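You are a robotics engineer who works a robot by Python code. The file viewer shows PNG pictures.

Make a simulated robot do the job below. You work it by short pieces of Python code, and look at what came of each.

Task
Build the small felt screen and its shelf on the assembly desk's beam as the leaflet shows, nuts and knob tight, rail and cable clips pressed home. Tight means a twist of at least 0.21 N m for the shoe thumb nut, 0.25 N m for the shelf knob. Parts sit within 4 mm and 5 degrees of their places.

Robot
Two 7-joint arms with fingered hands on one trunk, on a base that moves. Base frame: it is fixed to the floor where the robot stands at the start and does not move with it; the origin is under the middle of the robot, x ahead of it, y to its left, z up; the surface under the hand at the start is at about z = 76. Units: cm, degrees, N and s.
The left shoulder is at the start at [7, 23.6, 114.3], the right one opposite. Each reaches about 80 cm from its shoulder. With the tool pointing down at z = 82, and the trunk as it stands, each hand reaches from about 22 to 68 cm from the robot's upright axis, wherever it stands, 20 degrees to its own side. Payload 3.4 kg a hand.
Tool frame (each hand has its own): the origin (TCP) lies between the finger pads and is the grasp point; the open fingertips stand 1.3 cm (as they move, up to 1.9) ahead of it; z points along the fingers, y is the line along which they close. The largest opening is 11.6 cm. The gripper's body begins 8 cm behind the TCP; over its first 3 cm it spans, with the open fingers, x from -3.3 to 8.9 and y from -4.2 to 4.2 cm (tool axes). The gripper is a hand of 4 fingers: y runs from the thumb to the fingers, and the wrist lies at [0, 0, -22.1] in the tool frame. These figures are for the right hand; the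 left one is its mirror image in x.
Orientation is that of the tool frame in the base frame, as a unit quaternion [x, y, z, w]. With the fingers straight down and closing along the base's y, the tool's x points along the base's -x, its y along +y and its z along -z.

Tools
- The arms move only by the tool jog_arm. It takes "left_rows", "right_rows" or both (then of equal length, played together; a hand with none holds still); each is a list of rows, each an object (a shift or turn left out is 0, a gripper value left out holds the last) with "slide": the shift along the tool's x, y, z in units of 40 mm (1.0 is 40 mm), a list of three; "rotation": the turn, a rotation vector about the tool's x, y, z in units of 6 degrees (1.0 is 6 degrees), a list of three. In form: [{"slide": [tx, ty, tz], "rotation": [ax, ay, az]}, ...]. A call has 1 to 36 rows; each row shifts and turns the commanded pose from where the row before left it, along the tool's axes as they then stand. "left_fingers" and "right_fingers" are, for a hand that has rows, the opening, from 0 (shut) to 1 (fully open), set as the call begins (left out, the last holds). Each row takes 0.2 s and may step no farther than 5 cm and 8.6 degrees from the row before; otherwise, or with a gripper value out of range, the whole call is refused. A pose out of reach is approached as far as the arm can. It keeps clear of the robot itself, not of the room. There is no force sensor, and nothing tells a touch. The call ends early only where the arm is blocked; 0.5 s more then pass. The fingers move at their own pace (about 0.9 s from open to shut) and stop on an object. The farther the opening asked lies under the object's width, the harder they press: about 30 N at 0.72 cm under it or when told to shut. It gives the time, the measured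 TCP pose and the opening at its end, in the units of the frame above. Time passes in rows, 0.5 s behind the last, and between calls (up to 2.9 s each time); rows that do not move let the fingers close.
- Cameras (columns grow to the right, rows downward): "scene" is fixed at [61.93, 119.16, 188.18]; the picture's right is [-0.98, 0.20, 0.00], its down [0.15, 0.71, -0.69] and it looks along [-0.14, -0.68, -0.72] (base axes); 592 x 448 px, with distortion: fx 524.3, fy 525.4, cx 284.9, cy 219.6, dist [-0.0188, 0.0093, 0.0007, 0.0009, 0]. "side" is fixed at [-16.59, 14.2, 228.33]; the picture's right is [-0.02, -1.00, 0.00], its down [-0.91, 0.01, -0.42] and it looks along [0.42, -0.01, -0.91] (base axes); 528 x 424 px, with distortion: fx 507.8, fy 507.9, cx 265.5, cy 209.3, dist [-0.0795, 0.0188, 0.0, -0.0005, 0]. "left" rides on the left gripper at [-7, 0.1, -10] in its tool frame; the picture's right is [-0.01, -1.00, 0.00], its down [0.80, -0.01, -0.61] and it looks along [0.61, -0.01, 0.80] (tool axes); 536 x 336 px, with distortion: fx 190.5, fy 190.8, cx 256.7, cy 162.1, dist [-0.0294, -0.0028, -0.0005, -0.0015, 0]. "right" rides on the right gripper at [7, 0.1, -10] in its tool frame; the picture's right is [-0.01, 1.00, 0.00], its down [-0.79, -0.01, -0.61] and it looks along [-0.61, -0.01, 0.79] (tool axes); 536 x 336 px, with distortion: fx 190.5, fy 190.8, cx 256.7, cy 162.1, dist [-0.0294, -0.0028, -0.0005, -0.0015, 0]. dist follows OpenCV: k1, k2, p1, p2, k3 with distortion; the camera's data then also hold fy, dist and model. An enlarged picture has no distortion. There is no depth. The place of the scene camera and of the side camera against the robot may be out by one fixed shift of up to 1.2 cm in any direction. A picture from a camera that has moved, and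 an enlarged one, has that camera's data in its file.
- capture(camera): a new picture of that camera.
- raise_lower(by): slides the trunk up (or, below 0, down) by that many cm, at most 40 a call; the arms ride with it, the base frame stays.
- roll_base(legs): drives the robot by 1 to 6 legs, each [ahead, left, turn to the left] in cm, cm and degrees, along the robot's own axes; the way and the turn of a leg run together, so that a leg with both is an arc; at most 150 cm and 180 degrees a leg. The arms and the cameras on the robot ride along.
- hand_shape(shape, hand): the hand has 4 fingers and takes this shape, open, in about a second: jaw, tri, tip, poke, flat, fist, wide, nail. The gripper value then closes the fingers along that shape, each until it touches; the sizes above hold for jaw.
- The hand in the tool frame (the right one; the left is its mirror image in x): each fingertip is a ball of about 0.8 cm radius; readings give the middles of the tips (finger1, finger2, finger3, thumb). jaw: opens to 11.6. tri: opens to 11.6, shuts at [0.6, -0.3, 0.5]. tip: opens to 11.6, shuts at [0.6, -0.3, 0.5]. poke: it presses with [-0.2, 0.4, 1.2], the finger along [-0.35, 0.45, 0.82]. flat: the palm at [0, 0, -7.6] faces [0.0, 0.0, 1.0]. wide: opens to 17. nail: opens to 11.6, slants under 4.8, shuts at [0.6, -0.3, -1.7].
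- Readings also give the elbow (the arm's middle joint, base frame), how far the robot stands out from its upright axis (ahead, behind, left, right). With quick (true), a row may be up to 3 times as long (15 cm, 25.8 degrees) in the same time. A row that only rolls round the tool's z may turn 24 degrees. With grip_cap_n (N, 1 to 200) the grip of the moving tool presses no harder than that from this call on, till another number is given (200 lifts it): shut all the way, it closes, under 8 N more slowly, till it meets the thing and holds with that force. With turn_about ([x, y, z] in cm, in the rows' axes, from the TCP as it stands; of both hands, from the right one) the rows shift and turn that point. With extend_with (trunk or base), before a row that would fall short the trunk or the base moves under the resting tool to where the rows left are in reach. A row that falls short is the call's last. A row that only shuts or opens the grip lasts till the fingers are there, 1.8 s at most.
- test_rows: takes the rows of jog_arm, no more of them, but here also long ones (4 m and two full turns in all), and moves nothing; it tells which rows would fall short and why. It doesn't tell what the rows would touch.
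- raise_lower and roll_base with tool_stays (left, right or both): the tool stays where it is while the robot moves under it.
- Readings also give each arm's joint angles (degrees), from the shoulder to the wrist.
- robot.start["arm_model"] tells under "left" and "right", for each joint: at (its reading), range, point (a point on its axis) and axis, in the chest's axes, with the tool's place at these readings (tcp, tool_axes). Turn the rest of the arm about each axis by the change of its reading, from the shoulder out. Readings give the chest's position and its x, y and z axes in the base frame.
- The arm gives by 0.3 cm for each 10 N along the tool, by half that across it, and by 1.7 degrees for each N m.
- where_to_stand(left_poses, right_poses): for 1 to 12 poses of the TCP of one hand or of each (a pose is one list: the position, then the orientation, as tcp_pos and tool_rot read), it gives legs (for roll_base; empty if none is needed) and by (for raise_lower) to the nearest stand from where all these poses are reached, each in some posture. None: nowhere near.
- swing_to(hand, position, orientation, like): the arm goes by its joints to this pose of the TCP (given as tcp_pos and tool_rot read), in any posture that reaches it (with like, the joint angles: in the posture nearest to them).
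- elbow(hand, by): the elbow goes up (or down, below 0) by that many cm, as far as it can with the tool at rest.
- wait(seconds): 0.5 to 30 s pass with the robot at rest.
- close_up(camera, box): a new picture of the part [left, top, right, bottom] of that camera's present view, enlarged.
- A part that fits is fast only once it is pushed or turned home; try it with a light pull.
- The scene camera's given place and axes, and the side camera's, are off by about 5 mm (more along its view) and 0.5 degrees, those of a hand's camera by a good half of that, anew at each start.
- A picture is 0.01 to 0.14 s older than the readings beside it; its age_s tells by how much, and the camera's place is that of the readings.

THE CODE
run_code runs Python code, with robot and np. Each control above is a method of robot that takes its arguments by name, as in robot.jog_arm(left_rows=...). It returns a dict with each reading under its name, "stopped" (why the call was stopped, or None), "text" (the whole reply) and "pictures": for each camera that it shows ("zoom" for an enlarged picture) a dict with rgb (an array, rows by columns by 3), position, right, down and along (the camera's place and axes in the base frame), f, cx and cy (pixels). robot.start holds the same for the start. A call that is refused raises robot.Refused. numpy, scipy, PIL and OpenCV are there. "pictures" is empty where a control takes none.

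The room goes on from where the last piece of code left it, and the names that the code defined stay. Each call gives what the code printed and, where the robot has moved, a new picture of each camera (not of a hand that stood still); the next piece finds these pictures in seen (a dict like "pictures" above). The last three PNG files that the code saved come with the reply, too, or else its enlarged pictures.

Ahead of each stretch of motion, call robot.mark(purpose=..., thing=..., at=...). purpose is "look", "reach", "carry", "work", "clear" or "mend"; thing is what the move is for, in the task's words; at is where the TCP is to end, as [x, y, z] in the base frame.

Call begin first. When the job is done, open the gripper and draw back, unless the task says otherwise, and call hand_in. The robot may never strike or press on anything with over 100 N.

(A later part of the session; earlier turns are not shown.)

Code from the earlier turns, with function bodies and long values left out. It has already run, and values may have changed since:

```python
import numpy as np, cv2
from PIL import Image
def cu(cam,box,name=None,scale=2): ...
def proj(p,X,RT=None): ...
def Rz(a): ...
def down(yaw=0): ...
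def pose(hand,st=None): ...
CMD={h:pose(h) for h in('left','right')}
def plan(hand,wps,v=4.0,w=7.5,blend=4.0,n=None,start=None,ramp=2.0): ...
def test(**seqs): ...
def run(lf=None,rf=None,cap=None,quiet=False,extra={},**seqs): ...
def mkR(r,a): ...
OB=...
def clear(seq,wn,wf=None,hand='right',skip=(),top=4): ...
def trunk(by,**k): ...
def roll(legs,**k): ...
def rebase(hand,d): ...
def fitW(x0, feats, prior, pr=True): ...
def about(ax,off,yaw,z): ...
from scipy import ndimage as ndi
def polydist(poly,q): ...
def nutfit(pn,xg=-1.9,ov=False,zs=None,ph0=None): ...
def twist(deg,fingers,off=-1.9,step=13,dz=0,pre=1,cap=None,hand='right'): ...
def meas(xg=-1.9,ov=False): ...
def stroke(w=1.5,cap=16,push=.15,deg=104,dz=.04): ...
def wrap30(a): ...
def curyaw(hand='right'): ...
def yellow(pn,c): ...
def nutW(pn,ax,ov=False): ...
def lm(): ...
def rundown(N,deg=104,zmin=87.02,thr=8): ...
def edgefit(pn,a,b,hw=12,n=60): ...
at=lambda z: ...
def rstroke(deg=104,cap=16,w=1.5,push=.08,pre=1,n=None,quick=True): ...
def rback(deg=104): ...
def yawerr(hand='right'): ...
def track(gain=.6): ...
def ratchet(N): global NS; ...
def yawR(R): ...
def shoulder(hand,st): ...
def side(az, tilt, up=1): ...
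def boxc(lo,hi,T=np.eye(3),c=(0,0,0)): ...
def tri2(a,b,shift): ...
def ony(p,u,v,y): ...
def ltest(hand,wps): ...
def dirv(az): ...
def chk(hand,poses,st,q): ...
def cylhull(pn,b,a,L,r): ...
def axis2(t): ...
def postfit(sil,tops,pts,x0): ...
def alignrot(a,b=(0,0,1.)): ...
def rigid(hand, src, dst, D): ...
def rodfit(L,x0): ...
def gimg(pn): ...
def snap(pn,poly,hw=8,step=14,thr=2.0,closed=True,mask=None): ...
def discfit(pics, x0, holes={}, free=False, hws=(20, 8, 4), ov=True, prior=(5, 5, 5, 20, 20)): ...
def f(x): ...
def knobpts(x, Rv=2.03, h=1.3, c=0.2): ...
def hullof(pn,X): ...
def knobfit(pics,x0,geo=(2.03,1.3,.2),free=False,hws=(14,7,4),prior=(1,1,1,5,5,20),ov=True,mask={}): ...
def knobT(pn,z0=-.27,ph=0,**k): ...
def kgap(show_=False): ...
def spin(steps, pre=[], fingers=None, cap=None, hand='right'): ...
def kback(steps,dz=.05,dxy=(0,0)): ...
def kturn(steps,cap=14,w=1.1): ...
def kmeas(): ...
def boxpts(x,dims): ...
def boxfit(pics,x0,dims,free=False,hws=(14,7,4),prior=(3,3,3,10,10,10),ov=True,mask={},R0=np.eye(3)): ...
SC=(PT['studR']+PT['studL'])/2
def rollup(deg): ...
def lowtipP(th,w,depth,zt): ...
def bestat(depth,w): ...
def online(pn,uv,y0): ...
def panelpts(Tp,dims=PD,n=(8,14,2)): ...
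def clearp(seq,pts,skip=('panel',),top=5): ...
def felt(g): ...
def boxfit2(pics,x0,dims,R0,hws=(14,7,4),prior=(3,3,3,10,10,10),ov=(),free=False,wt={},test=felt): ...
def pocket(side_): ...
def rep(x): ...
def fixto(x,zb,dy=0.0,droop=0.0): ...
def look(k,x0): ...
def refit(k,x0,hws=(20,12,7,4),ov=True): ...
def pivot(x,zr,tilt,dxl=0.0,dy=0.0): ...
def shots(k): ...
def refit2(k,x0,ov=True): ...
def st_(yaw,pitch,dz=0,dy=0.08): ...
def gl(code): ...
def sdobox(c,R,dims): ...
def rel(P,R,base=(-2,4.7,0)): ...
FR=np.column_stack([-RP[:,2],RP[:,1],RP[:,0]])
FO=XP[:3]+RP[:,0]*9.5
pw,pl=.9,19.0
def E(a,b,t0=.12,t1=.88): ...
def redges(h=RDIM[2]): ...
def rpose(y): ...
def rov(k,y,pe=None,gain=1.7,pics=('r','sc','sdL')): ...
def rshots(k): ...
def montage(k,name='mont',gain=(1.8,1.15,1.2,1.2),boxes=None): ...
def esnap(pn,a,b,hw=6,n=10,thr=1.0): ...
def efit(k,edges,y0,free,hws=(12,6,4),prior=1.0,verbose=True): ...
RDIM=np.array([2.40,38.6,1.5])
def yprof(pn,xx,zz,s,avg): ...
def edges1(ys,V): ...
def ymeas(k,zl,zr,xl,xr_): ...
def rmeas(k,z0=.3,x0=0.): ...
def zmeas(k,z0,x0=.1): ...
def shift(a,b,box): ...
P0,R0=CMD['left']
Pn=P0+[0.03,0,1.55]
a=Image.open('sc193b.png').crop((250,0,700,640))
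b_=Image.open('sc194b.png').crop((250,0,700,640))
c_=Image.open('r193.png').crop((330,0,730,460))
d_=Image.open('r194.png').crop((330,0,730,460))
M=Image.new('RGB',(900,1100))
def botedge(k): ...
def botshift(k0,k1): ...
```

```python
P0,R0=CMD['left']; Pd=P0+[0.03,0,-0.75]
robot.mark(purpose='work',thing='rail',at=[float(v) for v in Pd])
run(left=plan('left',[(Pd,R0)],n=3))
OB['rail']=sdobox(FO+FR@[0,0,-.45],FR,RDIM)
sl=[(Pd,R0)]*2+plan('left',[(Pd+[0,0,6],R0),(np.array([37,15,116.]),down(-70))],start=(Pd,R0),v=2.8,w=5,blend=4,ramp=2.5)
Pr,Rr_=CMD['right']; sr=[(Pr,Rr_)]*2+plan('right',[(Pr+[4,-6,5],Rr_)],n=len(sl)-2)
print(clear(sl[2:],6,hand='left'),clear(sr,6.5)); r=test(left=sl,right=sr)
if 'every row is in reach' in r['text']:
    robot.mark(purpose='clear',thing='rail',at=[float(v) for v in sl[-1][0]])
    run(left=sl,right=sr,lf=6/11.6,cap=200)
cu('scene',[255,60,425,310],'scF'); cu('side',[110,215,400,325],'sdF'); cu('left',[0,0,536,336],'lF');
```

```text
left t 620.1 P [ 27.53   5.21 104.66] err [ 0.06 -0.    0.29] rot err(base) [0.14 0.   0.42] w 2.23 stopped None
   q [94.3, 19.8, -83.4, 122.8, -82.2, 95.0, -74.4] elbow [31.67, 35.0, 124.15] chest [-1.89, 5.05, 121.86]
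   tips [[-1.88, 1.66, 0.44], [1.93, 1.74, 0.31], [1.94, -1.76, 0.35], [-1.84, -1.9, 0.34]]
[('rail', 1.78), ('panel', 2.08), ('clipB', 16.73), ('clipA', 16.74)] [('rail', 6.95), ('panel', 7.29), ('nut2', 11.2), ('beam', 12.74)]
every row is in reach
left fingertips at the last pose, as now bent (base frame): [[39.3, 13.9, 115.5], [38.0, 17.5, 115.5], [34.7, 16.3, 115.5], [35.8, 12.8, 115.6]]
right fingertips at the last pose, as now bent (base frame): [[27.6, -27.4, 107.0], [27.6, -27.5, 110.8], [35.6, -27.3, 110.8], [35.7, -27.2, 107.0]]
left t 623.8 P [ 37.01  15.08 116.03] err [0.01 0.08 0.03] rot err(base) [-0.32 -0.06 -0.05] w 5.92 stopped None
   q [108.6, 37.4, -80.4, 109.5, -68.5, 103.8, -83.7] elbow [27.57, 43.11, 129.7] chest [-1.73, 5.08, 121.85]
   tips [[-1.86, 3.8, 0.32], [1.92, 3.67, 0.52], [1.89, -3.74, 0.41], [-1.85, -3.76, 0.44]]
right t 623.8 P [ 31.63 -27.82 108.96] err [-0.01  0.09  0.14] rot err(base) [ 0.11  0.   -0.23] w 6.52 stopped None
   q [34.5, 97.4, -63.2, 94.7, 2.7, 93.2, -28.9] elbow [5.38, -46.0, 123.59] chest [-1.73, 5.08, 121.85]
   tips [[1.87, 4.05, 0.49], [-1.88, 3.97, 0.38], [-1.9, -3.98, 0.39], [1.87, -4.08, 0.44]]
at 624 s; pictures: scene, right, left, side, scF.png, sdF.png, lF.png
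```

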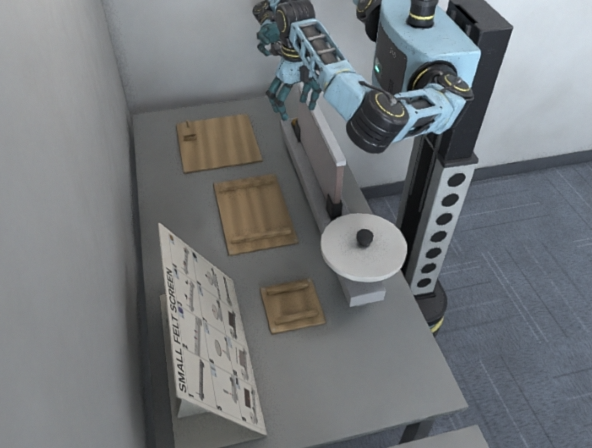

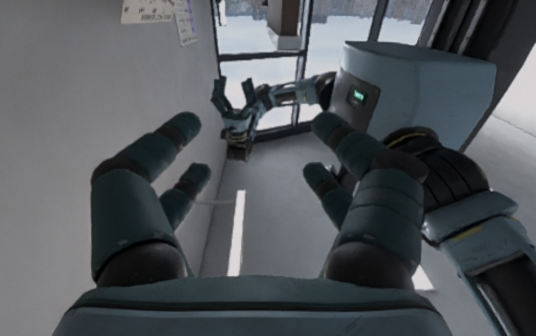

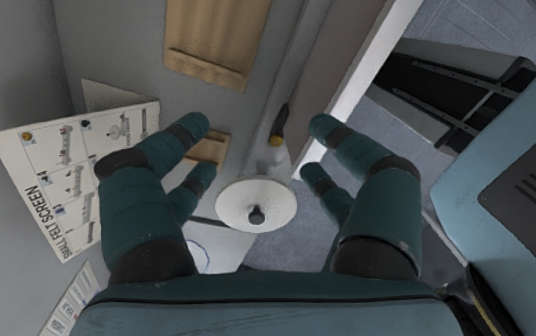

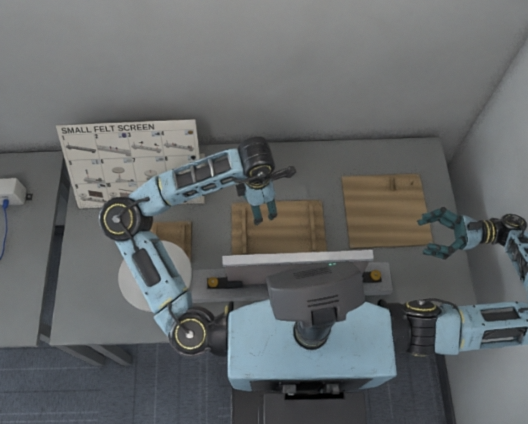

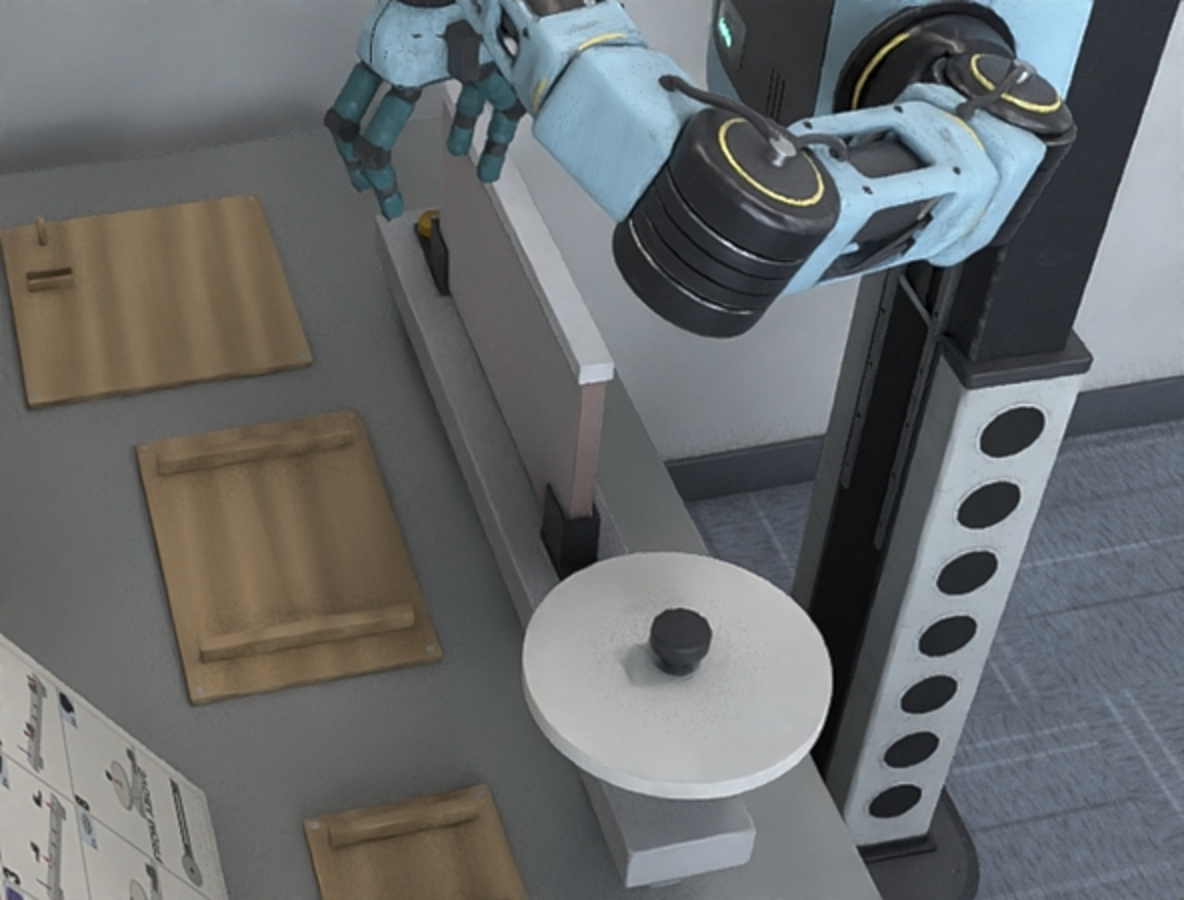

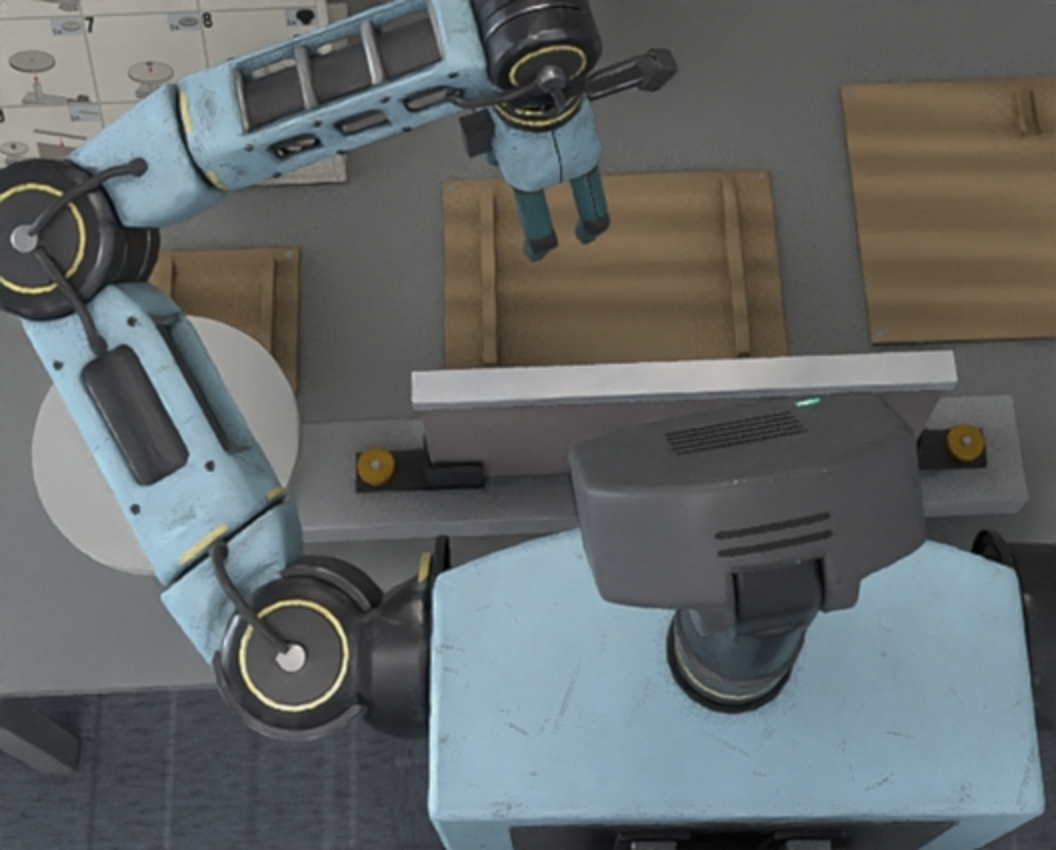

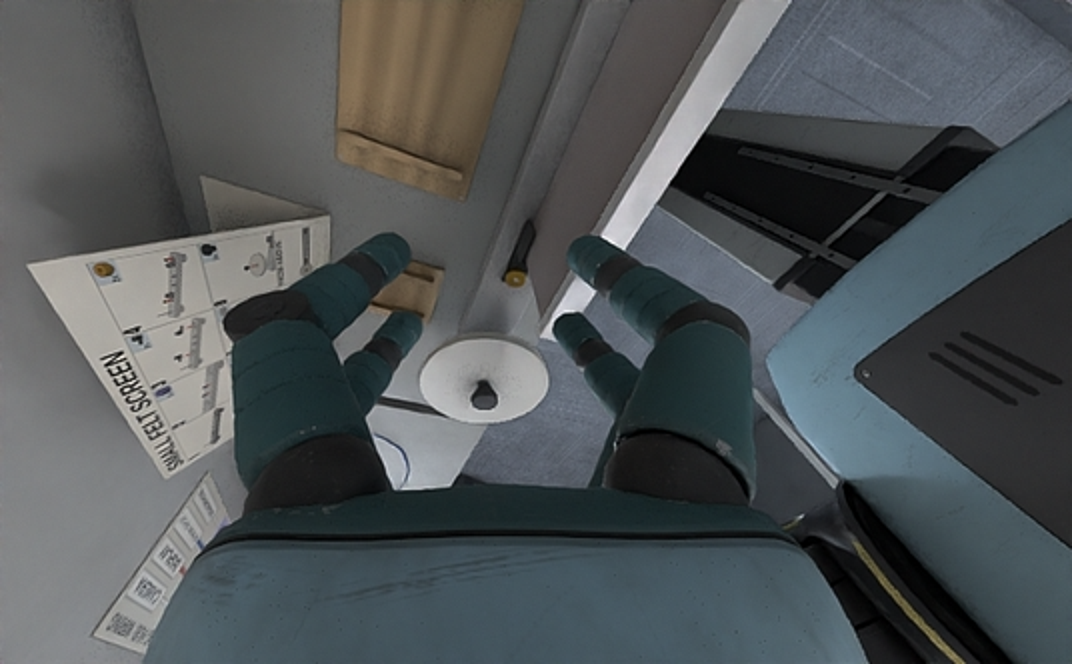

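```python
rshots(195); cu('scene',[290,170,389,245],'sc195b'); cu('right',[225,0,335,69],'r195e')
botshift(193,195)
print('rail vs pressed state: scene',shift('sc192','sc195',(430,510,580,640)),'sideL',shift('sdL192','sdL195',(180,350,320,510)),'sideR',shift('sdR192','sdR195',(680,320,790,470)))
ED=redges(); ya=efit(195,{c:ED[c] for c in('sc','sdL','sdR')},[0,0,-1.15,0,0,0],[0,1,2,5])
print('rail centre against the pockets\' middle',(Rz(-1.62)@(FO+FR@ya[:3]-np.r_[SC[:2],0])).round(2),'yaw',round(1.31+ya[5]-1.62,2))
ymeas(195,-1.15,-1.15,0,0)
cu('left',[195,95,335,240],'lF2');
```

```text
px [0.5  0.45] J [[-39.8, 14.0], [-39.8, -12.2]] bottom edge dx,dz [-0.01  0.  ]
rail vs pressed state: scene (array([-1.01, -1.55], dtype=float32), 0.973) sideL (array([ 2.  , -1.43], dtype=float32), 0.984) sideR (array([1.39, 0.41], dtype=float32), 0.993)
[ 0.01 -0.09 -1.14  0.    0.    0.22] [('sc', 0.8), ('sc', -0.1), ('sc', 0.4), ('sc', -1.2), ('sdL', 1.0), ('sdL', -0.0), ('sdL', -0.3), ('sdR', -0.8), ('sdR', 0.9), ('sdR', -0.2)]
rail centre against the pockets' middle [  0.01   0.07 103.56] yaw -0.09
sdL195 panel [(18.78, 6.9), (18.92, 9.6), (19.32, 3.4)] rail top [(19.22, 41.2)] rail side [(19.22, 10.5)]
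sdR195 panel [(19.0, 2.2), (19.68, 1.3)] rail top [(19.4, 21.2)] rail side [(19.36, 9.6)]
at 624 s; pictures: sc195b.png, r195e.png, lF2.png
```

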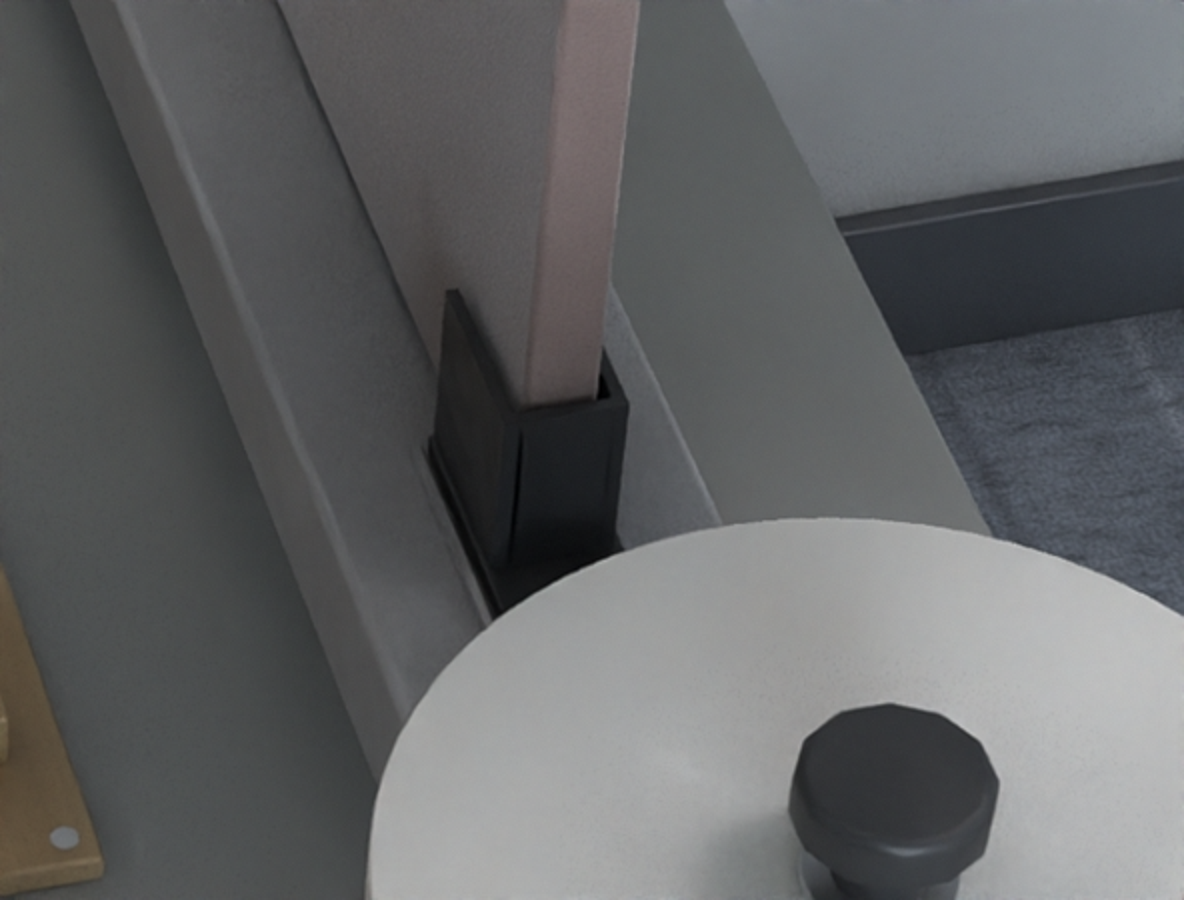

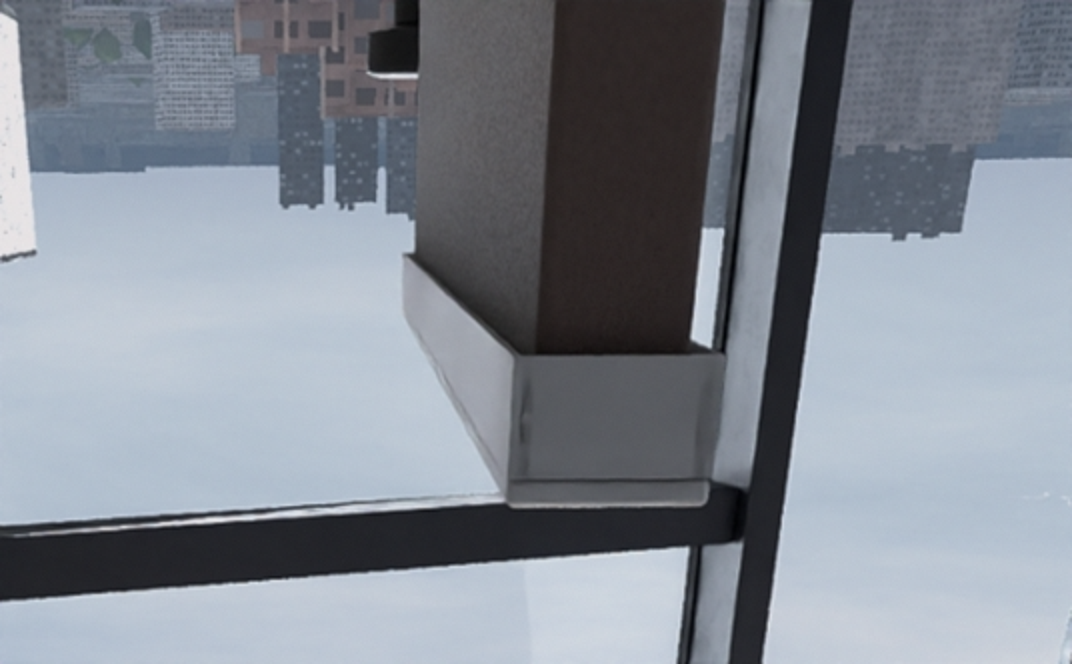

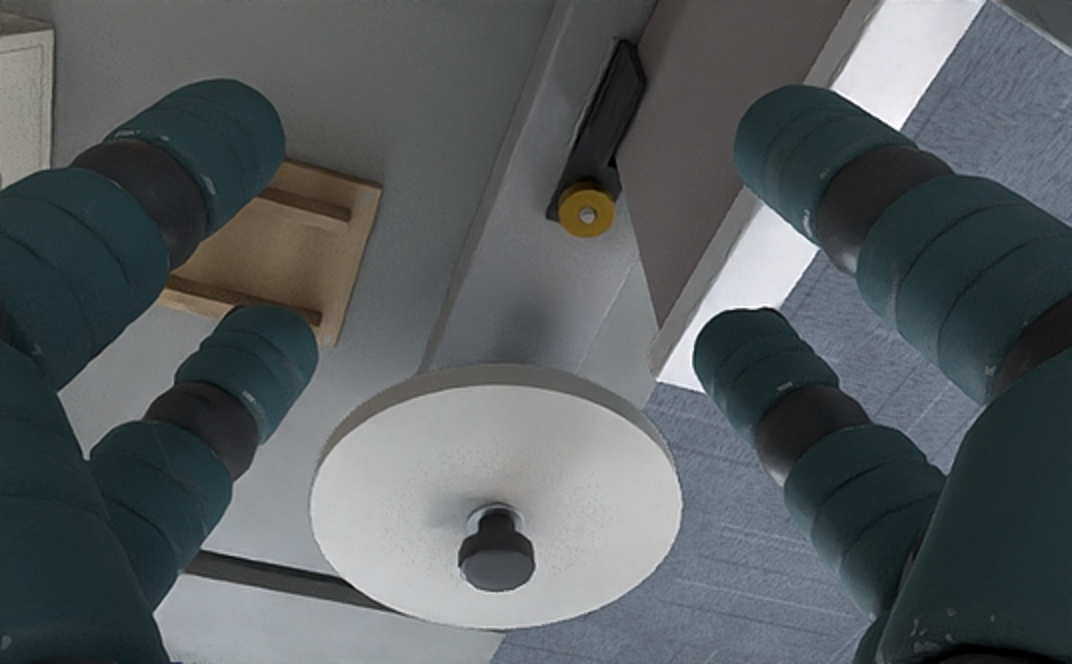

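Request:
hand_in()

```text
Handed in.
```

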